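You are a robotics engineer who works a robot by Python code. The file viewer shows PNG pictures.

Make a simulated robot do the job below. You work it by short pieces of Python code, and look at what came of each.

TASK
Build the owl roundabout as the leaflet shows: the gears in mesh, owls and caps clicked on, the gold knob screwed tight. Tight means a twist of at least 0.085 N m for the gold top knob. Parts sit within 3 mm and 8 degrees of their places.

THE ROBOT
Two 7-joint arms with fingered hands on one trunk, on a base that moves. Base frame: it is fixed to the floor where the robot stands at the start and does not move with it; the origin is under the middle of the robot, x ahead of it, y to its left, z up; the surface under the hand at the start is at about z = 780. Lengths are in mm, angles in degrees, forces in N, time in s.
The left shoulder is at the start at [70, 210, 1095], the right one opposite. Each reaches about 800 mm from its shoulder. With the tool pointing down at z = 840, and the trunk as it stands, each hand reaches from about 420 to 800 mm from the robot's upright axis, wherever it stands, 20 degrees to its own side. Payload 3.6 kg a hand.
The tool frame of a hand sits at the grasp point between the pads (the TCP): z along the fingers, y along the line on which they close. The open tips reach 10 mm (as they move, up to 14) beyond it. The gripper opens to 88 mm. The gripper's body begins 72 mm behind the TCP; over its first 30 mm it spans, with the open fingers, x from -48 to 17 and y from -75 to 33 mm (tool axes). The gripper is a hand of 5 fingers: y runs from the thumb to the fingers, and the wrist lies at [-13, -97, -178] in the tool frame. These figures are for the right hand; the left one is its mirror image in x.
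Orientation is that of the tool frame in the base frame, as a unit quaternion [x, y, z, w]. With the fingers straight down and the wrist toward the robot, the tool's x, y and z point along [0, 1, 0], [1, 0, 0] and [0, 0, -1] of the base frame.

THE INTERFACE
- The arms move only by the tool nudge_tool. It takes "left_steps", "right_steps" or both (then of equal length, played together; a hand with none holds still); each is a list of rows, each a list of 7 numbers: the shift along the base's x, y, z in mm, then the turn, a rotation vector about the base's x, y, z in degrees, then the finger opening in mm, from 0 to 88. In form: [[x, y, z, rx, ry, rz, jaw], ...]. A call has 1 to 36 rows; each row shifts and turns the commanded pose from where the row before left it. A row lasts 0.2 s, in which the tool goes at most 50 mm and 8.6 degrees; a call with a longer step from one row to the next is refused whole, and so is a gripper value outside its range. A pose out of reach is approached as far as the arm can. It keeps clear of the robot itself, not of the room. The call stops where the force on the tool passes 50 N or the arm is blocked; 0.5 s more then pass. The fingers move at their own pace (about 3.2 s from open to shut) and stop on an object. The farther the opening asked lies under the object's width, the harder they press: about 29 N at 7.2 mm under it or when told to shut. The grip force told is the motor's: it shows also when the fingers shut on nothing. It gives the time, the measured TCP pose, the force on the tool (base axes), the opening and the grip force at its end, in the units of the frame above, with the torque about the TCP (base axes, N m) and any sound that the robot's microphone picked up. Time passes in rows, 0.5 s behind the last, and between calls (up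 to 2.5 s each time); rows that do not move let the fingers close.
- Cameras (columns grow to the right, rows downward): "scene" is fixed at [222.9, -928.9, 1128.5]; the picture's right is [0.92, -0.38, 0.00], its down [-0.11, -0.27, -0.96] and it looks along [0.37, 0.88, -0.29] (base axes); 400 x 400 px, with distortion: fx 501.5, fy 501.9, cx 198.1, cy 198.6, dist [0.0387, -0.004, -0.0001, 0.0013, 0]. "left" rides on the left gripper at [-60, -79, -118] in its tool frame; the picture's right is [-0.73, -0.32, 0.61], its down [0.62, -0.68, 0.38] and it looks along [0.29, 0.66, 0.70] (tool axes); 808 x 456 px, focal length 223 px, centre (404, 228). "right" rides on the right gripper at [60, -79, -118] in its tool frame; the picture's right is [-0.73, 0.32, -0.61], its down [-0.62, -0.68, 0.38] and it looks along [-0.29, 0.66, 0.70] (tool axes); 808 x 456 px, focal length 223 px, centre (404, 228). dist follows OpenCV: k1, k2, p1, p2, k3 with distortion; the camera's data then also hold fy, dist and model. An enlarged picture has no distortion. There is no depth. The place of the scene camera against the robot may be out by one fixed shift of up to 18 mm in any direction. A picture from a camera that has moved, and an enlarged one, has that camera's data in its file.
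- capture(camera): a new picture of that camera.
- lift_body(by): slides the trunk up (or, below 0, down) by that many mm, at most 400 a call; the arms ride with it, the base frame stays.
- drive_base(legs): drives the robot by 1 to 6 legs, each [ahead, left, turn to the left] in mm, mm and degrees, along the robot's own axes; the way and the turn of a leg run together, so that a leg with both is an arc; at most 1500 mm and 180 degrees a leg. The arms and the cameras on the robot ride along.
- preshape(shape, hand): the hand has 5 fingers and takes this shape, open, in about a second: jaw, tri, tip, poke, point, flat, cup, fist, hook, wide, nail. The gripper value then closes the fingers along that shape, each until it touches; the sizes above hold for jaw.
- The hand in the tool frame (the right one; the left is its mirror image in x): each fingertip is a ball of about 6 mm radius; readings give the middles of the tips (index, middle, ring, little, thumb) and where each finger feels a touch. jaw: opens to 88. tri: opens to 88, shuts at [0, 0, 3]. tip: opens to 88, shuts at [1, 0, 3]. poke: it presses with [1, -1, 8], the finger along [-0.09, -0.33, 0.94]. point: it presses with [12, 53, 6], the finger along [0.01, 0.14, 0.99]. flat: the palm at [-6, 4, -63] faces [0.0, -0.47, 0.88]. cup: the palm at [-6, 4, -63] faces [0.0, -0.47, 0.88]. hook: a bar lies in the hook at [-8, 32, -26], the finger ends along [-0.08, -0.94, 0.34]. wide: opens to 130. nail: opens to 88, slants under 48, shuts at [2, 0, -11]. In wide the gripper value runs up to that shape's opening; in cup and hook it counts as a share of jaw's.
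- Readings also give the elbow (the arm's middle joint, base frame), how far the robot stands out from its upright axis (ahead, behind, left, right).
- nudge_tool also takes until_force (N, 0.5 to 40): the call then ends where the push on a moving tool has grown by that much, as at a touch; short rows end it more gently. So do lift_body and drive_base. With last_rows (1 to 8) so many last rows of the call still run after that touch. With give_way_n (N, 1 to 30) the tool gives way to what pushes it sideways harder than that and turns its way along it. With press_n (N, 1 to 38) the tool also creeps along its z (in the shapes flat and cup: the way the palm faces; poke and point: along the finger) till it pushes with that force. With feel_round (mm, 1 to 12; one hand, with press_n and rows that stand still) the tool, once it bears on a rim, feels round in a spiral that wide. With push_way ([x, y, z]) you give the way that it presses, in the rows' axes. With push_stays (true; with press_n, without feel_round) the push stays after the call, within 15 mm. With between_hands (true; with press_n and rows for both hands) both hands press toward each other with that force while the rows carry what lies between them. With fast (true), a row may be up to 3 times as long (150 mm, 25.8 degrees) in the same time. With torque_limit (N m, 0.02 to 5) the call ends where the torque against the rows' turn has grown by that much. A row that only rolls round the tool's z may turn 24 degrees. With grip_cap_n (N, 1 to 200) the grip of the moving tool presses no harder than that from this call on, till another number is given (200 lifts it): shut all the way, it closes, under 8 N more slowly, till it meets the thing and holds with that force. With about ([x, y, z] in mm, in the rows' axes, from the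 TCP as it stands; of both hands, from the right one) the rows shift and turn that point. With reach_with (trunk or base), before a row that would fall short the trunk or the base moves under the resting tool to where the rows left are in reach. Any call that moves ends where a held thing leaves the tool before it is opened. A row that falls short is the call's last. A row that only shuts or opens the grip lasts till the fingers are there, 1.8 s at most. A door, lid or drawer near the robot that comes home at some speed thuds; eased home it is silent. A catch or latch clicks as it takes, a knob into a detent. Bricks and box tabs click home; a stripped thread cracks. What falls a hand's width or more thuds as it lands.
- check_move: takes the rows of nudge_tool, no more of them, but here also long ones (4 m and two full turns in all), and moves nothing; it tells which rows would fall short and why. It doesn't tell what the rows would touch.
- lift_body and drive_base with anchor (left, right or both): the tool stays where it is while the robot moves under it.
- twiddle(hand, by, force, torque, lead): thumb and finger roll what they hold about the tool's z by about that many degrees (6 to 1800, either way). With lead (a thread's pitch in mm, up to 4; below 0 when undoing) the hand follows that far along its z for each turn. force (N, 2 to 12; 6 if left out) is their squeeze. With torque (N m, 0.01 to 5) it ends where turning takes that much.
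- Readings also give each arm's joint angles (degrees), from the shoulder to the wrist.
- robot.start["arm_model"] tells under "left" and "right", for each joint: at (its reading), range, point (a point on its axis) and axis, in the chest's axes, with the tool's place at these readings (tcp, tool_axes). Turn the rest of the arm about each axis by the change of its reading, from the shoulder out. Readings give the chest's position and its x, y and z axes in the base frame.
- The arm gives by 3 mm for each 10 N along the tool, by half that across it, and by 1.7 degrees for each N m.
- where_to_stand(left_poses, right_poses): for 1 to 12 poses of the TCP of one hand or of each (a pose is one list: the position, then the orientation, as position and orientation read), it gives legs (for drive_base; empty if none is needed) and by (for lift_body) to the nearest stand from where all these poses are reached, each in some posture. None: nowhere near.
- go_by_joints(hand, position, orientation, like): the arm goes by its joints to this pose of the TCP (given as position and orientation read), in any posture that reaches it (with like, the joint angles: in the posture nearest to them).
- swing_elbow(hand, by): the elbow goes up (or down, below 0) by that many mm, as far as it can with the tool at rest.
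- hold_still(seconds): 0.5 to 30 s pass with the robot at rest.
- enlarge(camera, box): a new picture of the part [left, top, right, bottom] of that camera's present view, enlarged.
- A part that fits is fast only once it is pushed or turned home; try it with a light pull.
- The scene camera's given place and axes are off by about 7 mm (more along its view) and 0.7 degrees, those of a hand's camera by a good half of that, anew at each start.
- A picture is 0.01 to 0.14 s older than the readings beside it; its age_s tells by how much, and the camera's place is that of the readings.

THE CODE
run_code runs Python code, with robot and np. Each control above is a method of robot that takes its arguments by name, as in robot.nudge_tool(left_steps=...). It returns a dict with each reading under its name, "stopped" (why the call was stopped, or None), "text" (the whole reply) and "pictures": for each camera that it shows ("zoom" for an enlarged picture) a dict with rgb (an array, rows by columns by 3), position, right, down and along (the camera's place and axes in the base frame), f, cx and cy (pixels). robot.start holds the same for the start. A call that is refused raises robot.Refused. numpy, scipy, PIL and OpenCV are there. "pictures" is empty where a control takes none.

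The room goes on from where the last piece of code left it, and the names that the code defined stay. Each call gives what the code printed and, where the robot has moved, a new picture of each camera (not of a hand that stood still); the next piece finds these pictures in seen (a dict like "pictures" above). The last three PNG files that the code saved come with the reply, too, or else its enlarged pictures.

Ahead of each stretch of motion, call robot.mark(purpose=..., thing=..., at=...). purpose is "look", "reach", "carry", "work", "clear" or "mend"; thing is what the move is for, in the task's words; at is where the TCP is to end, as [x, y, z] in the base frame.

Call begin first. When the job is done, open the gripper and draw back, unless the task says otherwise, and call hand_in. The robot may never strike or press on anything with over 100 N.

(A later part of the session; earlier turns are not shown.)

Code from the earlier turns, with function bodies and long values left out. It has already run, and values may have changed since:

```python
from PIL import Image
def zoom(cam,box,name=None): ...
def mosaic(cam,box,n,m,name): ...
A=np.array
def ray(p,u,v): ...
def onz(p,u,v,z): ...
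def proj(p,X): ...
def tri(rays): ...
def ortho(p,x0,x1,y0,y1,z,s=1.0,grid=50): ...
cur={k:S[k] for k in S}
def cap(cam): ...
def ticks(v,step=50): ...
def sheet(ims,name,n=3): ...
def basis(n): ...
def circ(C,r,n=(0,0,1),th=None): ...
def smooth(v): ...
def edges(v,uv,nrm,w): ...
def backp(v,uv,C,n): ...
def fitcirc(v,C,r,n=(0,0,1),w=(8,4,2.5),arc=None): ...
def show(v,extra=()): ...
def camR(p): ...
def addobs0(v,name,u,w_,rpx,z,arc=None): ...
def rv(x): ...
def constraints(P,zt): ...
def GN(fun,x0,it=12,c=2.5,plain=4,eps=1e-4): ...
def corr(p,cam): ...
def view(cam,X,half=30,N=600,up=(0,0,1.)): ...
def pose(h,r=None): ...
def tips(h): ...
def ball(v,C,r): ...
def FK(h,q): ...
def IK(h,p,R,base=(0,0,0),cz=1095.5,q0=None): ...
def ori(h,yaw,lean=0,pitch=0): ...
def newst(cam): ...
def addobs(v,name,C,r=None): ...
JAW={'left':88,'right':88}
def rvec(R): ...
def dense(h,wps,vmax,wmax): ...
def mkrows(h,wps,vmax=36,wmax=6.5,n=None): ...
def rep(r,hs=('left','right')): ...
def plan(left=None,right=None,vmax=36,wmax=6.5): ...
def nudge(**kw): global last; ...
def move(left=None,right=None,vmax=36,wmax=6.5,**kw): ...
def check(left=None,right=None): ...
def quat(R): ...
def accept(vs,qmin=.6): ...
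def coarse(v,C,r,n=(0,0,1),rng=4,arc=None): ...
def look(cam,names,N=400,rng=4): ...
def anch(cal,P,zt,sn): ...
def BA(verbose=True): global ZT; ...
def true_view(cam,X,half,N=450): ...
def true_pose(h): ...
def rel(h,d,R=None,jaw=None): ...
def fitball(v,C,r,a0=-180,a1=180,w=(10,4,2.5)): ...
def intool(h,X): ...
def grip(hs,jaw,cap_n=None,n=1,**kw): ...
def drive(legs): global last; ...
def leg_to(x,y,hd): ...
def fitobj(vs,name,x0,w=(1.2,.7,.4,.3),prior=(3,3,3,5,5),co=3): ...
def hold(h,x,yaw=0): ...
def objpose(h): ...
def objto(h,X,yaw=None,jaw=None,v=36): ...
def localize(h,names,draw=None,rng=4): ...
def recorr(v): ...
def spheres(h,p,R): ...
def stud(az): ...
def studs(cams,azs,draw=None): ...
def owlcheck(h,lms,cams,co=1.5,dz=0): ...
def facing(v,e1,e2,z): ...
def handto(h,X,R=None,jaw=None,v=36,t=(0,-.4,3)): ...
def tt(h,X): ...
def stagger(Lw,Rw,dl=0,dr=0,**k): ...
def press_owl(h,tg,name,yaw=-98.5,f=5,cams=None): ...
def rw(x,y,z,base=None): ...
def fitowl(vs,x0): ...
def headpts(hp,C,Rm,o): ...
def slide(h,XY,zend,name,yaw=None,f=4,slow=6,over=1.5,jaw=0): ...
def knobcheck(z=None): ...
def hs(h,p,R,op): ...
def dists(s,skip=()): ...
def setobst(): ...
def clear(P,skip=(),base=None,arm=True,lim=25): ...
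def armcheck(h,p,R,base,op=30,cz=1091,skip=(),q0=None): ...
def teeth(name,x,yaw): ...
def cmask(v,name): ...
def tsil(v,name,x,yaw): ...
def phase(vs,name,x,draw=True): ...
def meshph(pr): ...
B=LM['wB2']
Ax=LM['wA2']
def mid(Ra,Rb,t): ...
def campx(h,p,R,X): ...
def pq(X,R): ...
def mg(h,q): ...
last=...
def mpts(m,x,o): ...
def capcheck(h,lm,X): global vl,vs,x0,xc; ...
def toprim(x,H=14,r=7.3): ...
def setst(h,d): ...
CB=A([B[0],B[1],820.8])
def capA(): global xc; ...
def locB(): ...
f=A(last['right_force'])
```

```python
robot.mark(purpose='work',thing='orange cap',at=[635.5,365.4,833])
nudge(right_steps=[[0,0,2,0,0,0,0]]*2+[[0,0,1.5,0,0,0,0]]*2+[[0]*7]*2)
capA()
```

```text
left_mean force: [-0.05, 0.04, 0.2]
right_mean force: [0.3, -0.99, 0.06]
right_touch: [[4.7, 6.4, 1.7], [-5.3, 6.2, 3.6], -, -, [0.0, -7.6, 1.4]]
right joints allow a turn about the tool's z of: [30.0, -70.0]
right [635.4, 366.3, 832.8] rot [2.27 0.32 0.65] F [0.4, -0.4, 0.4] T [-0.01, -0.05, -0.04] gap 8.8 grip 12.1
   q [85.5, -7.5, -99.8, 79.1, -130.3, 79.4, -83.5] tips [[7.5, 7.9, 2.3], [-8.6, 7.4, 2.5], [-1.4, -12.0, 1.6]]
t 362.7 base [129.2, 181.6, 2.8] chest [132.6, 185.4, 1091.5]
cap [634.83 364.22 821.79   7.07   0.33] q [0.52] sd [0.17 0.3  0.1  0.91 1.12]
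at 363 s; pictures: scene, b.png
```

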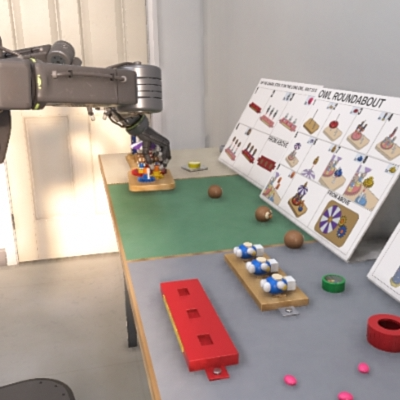

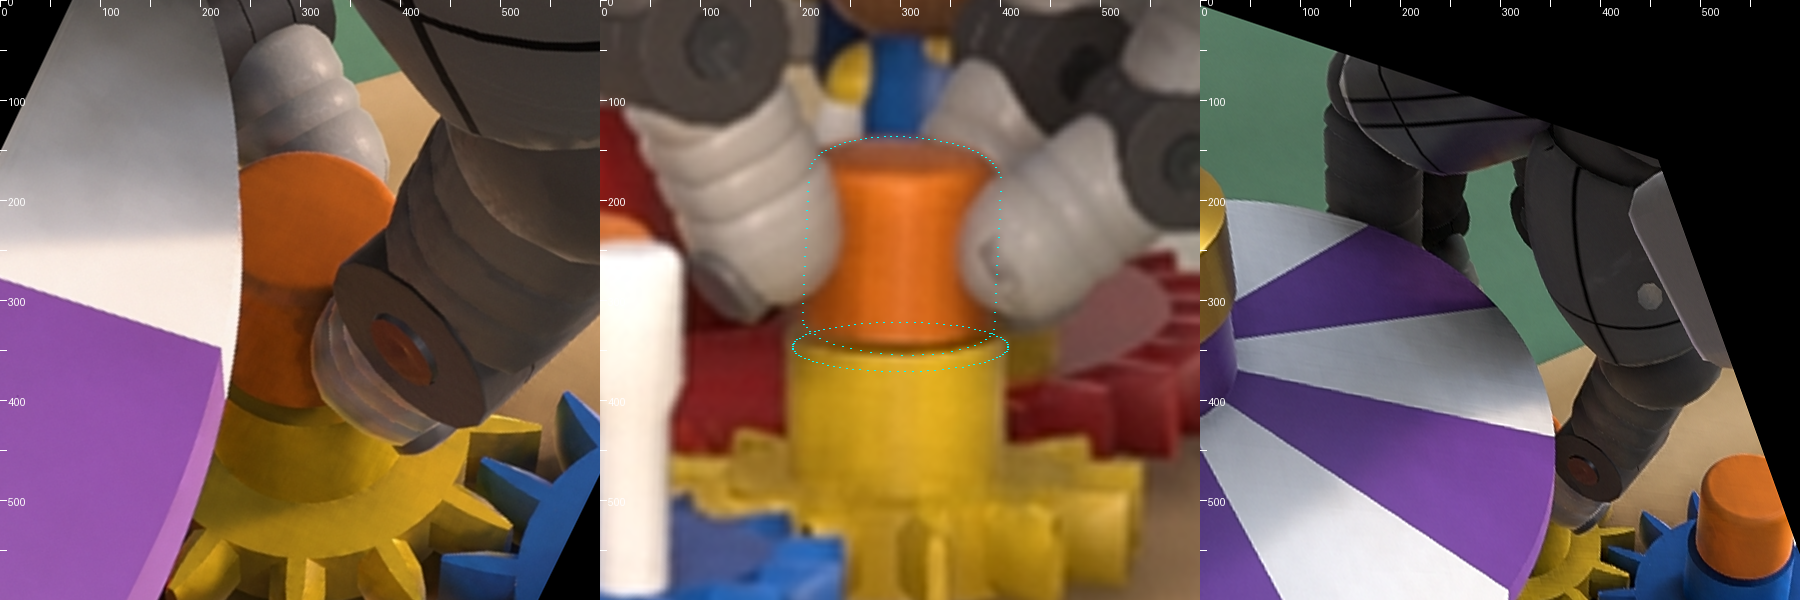

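```python
p1,Rr0=pose('right')
Rw=[(p1+[0,-1,18],ori('right',0,6),22,10),(p1+[6,-45,45],ori('right',0,8),22,28),(A([670,170,930.]),ori('right',-8,6),22,36)]
JAW0=dict(JAW); JAW['right']=22
rows=[[0,0,-1.2,0,0,0,0],[0,0,-.8,0,0,0,0],[0,0,0,0,0,0,22]]+mkrows('right',Rw); JAW.update(JAW0)
for r in rows[-5:]: r[6]=50
P=dict(right_steps=rows); clear(P,lim=20); t_=robot.check_move(**P)['text']; print(t_[:100])
if t_.startswith('every'):
    robot.mark(purpose='clear',thing='orange cap',at=[670,170,928])
    nudge(**P)
for c in ('left','right','scene'): cap(c)
vs=view('scene',A([625,385,860.]),95,1000)
va=view('scene',Ax+[0,0,18],25,500); vb=view('scene',B+[0,0,18],25,500)
fitobj([va],'cap',[Ax[0],Ax[1],820.8,0,0],prior=(.5,.3,2,2,2),co=0); fitobj([vb],'cap',[B[0],B[1],820.8,0,0],prior=(.5,.3,2,2,2),co=0)
fitobj([va],'yel',[*Ax,0,0],prior=(.5,.3,2,2,2),co=0); fitobj([vb],'blu',[*B,0,0],prior=(.5,.3,2,2,2),co=0)
sheet([show(vs)],'a.png',1)
sheet([show(va),show(vb),show(view('left',A([625,400,830.]),90,500))],'b.png',3)
sheet([show(view('right',A([860,0,850.]),150,900))],'c.png',1)
```

```text
{('right', 'A'): (-1, 1), ('right', 'B'): (17, 3), ('right', 'gear'): (15, 1), ('right', 'owls'): (9, 1), ('right', 'blu'): (13, 2), ('right', 'yel'): (12, 2), ('right', 'capB'): (10, 2), ('right', 'canopy'): (2, 0)} hands 107 5 end 256 rows 14
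every row is in reach
right fingertips at the last pose, as now bent (base frame): [[679.0, 176.0, 9
right joints allow a turn about the tool's z of: [80.0, -60.0]
right [669.3, 168.3, 930.2] rot [ 6.41 -0.41 -7.87] F [-0.6, -0.3, -0.1] T [0.01, 0.0, 0.0] gap 47.7 grip 0.1
   q [113.1, 24.6, -114.5, 108.2, -113.8, 67.4, -76.5] tips [[8.3, 29.7, 2.6], [-8.1, 30.7, 3.7], [0.2, -31.1, 2.3]]
t 367.0 base [129.2, 181.6, 2.8] chest [133.4, 184.9, 1093.2]
cap [634.48 364.2  820.77   0.99  -0.35] q [0.8] sd [0.16 0.3  0.09 0.64 0.78]
cap [599.1  345.61 820.89   0.92  -0.76] q [0.71] sd [0.16 0.3  0.09 0.76 0.88]
yel [634.21 364.19 799.68  -0.46   0.15] q [0.47] sd [0.17 0.3  0.16 0.74 0.46]
blu [599.15 345.6  799.39  -2.04   0.27] q [0.37] sd [0.17 0.3  0.14 0.67 0.51]
at 367 s; pictures: scene, right, a.png, b.png, c.png
```

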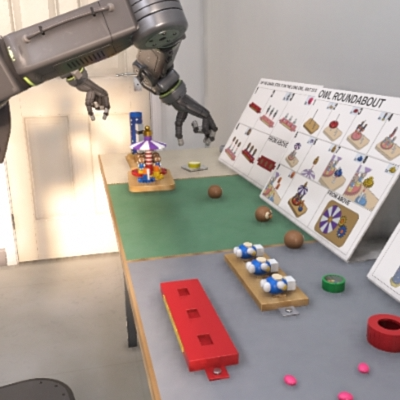

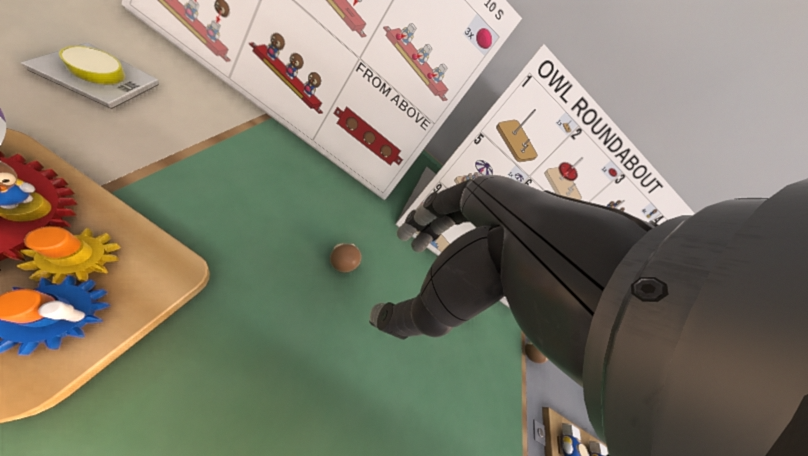

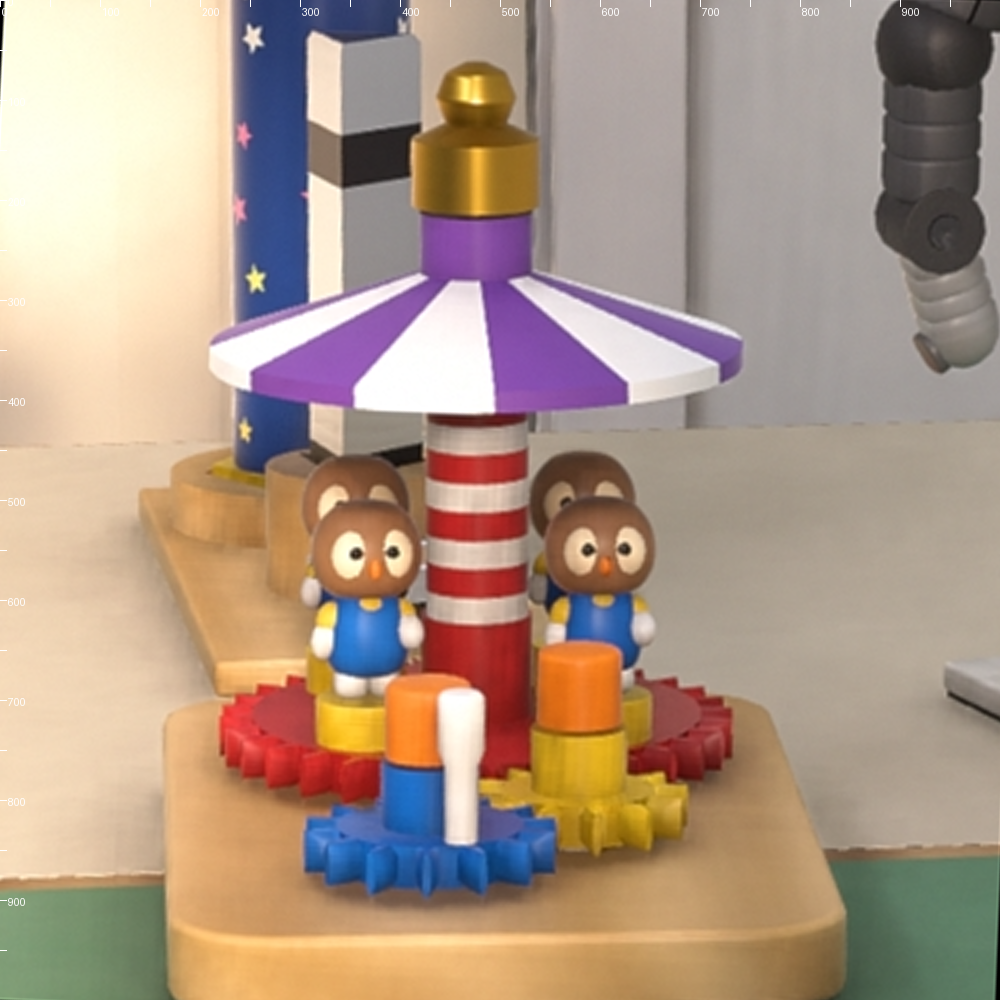

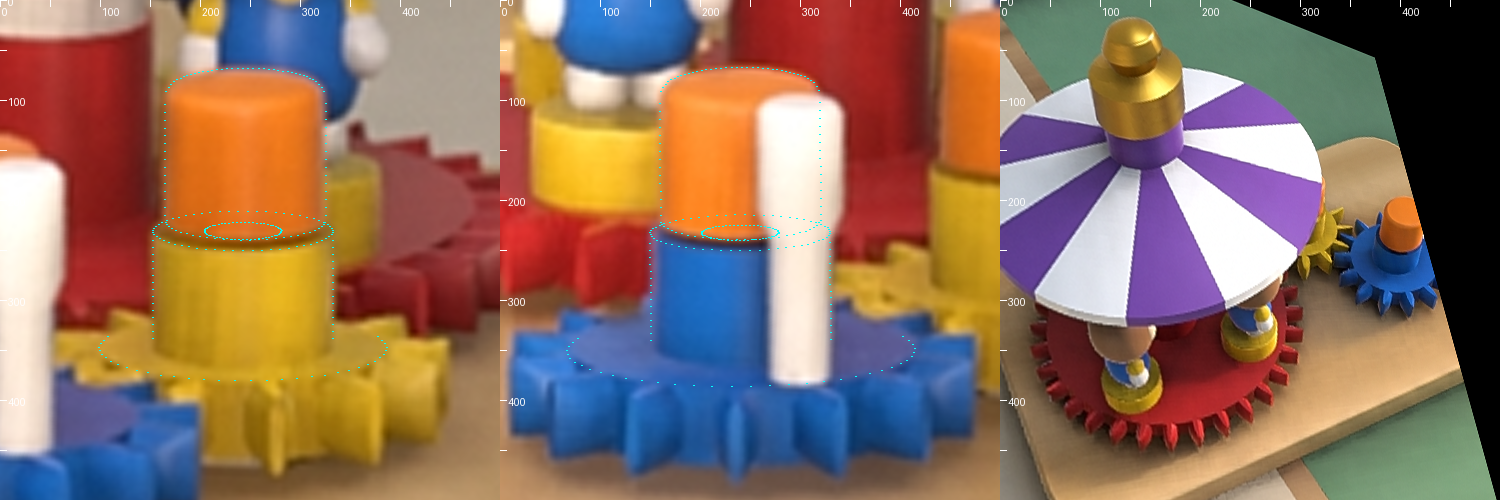

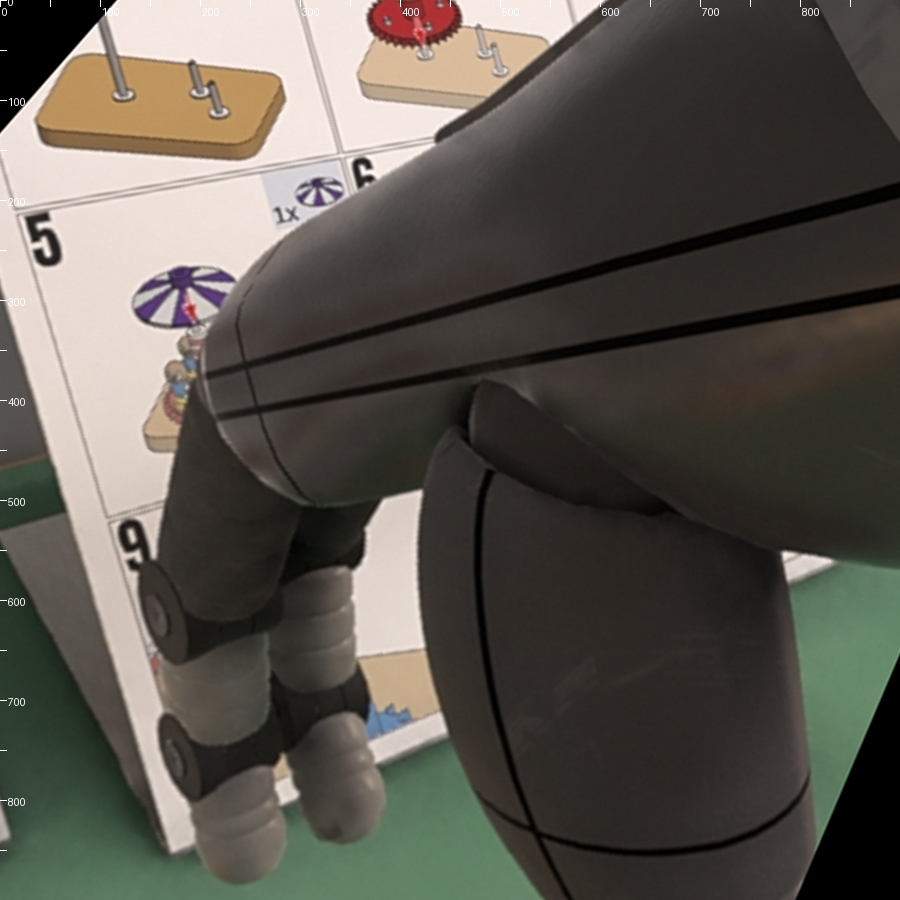

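```python
s0=robot.start['pictures']['scene']['rgb']; s1=cur['scene']['rgb']
sheet([Image.fromarray(s).resize((800,800),Image.BICUBIC) for s in (s0,s1)],'a.png',2)
sheet([show(view('right',A([625,365,808.]),55,800)),Image.fromarray(zoom('scene',[255,100,400,245])['rgb']).resize((800,800),Image.BICUBIC)],'b.png',2)
print(last['left_finger_gap'],last['right_finger_gap'],last['left_position'],last['right_position'])
```

```text
23.9 47.7 [534.7, 598.5, 948.3] [669.3, 168.3, 930.2]
at 367 s; pictures: a.png, b.png
```

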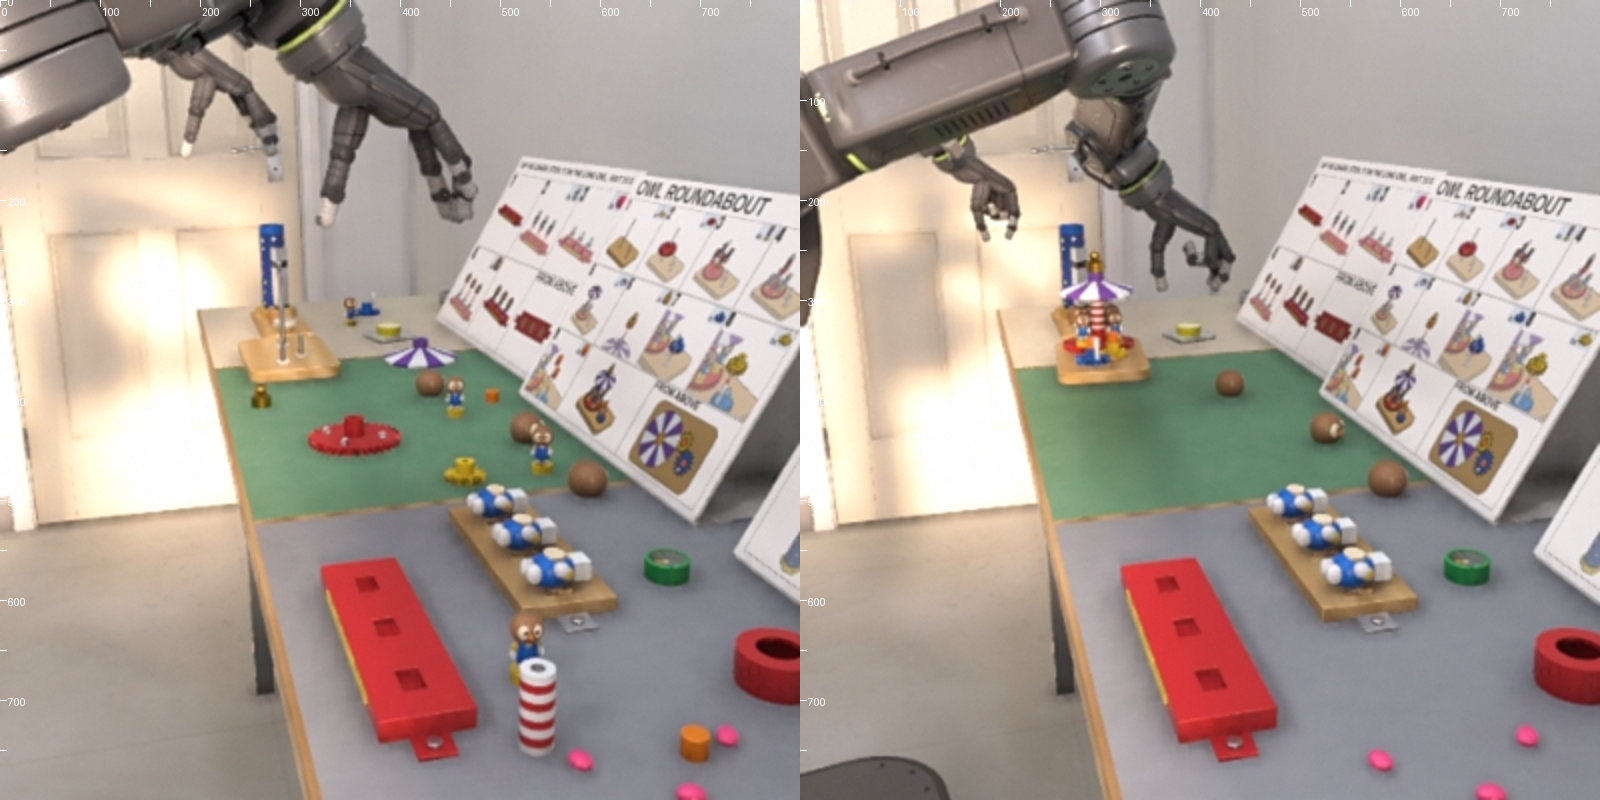

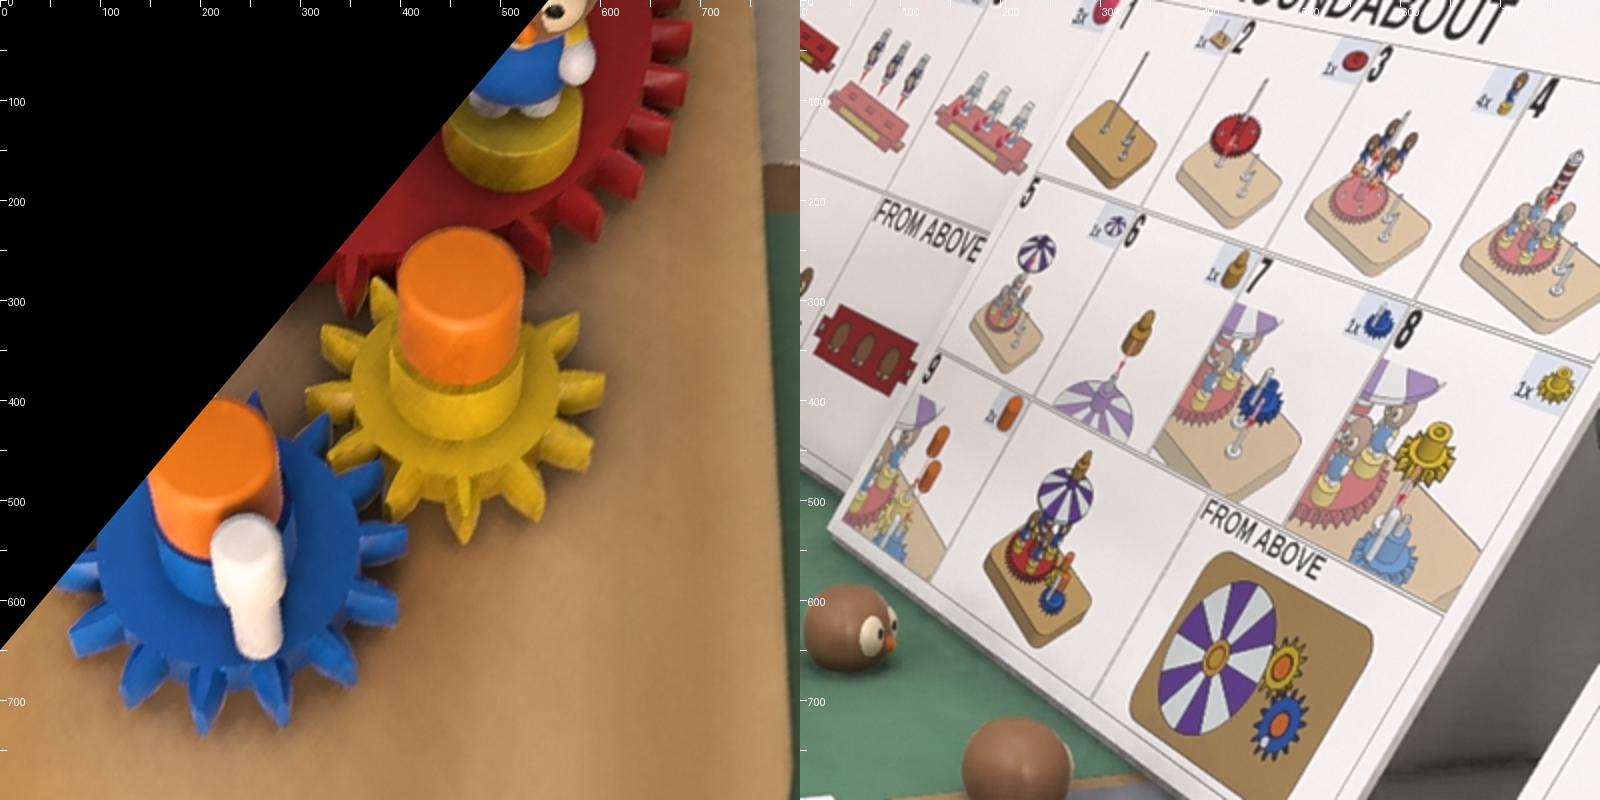

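Request:
hand_in()

```text
Handed in.
```

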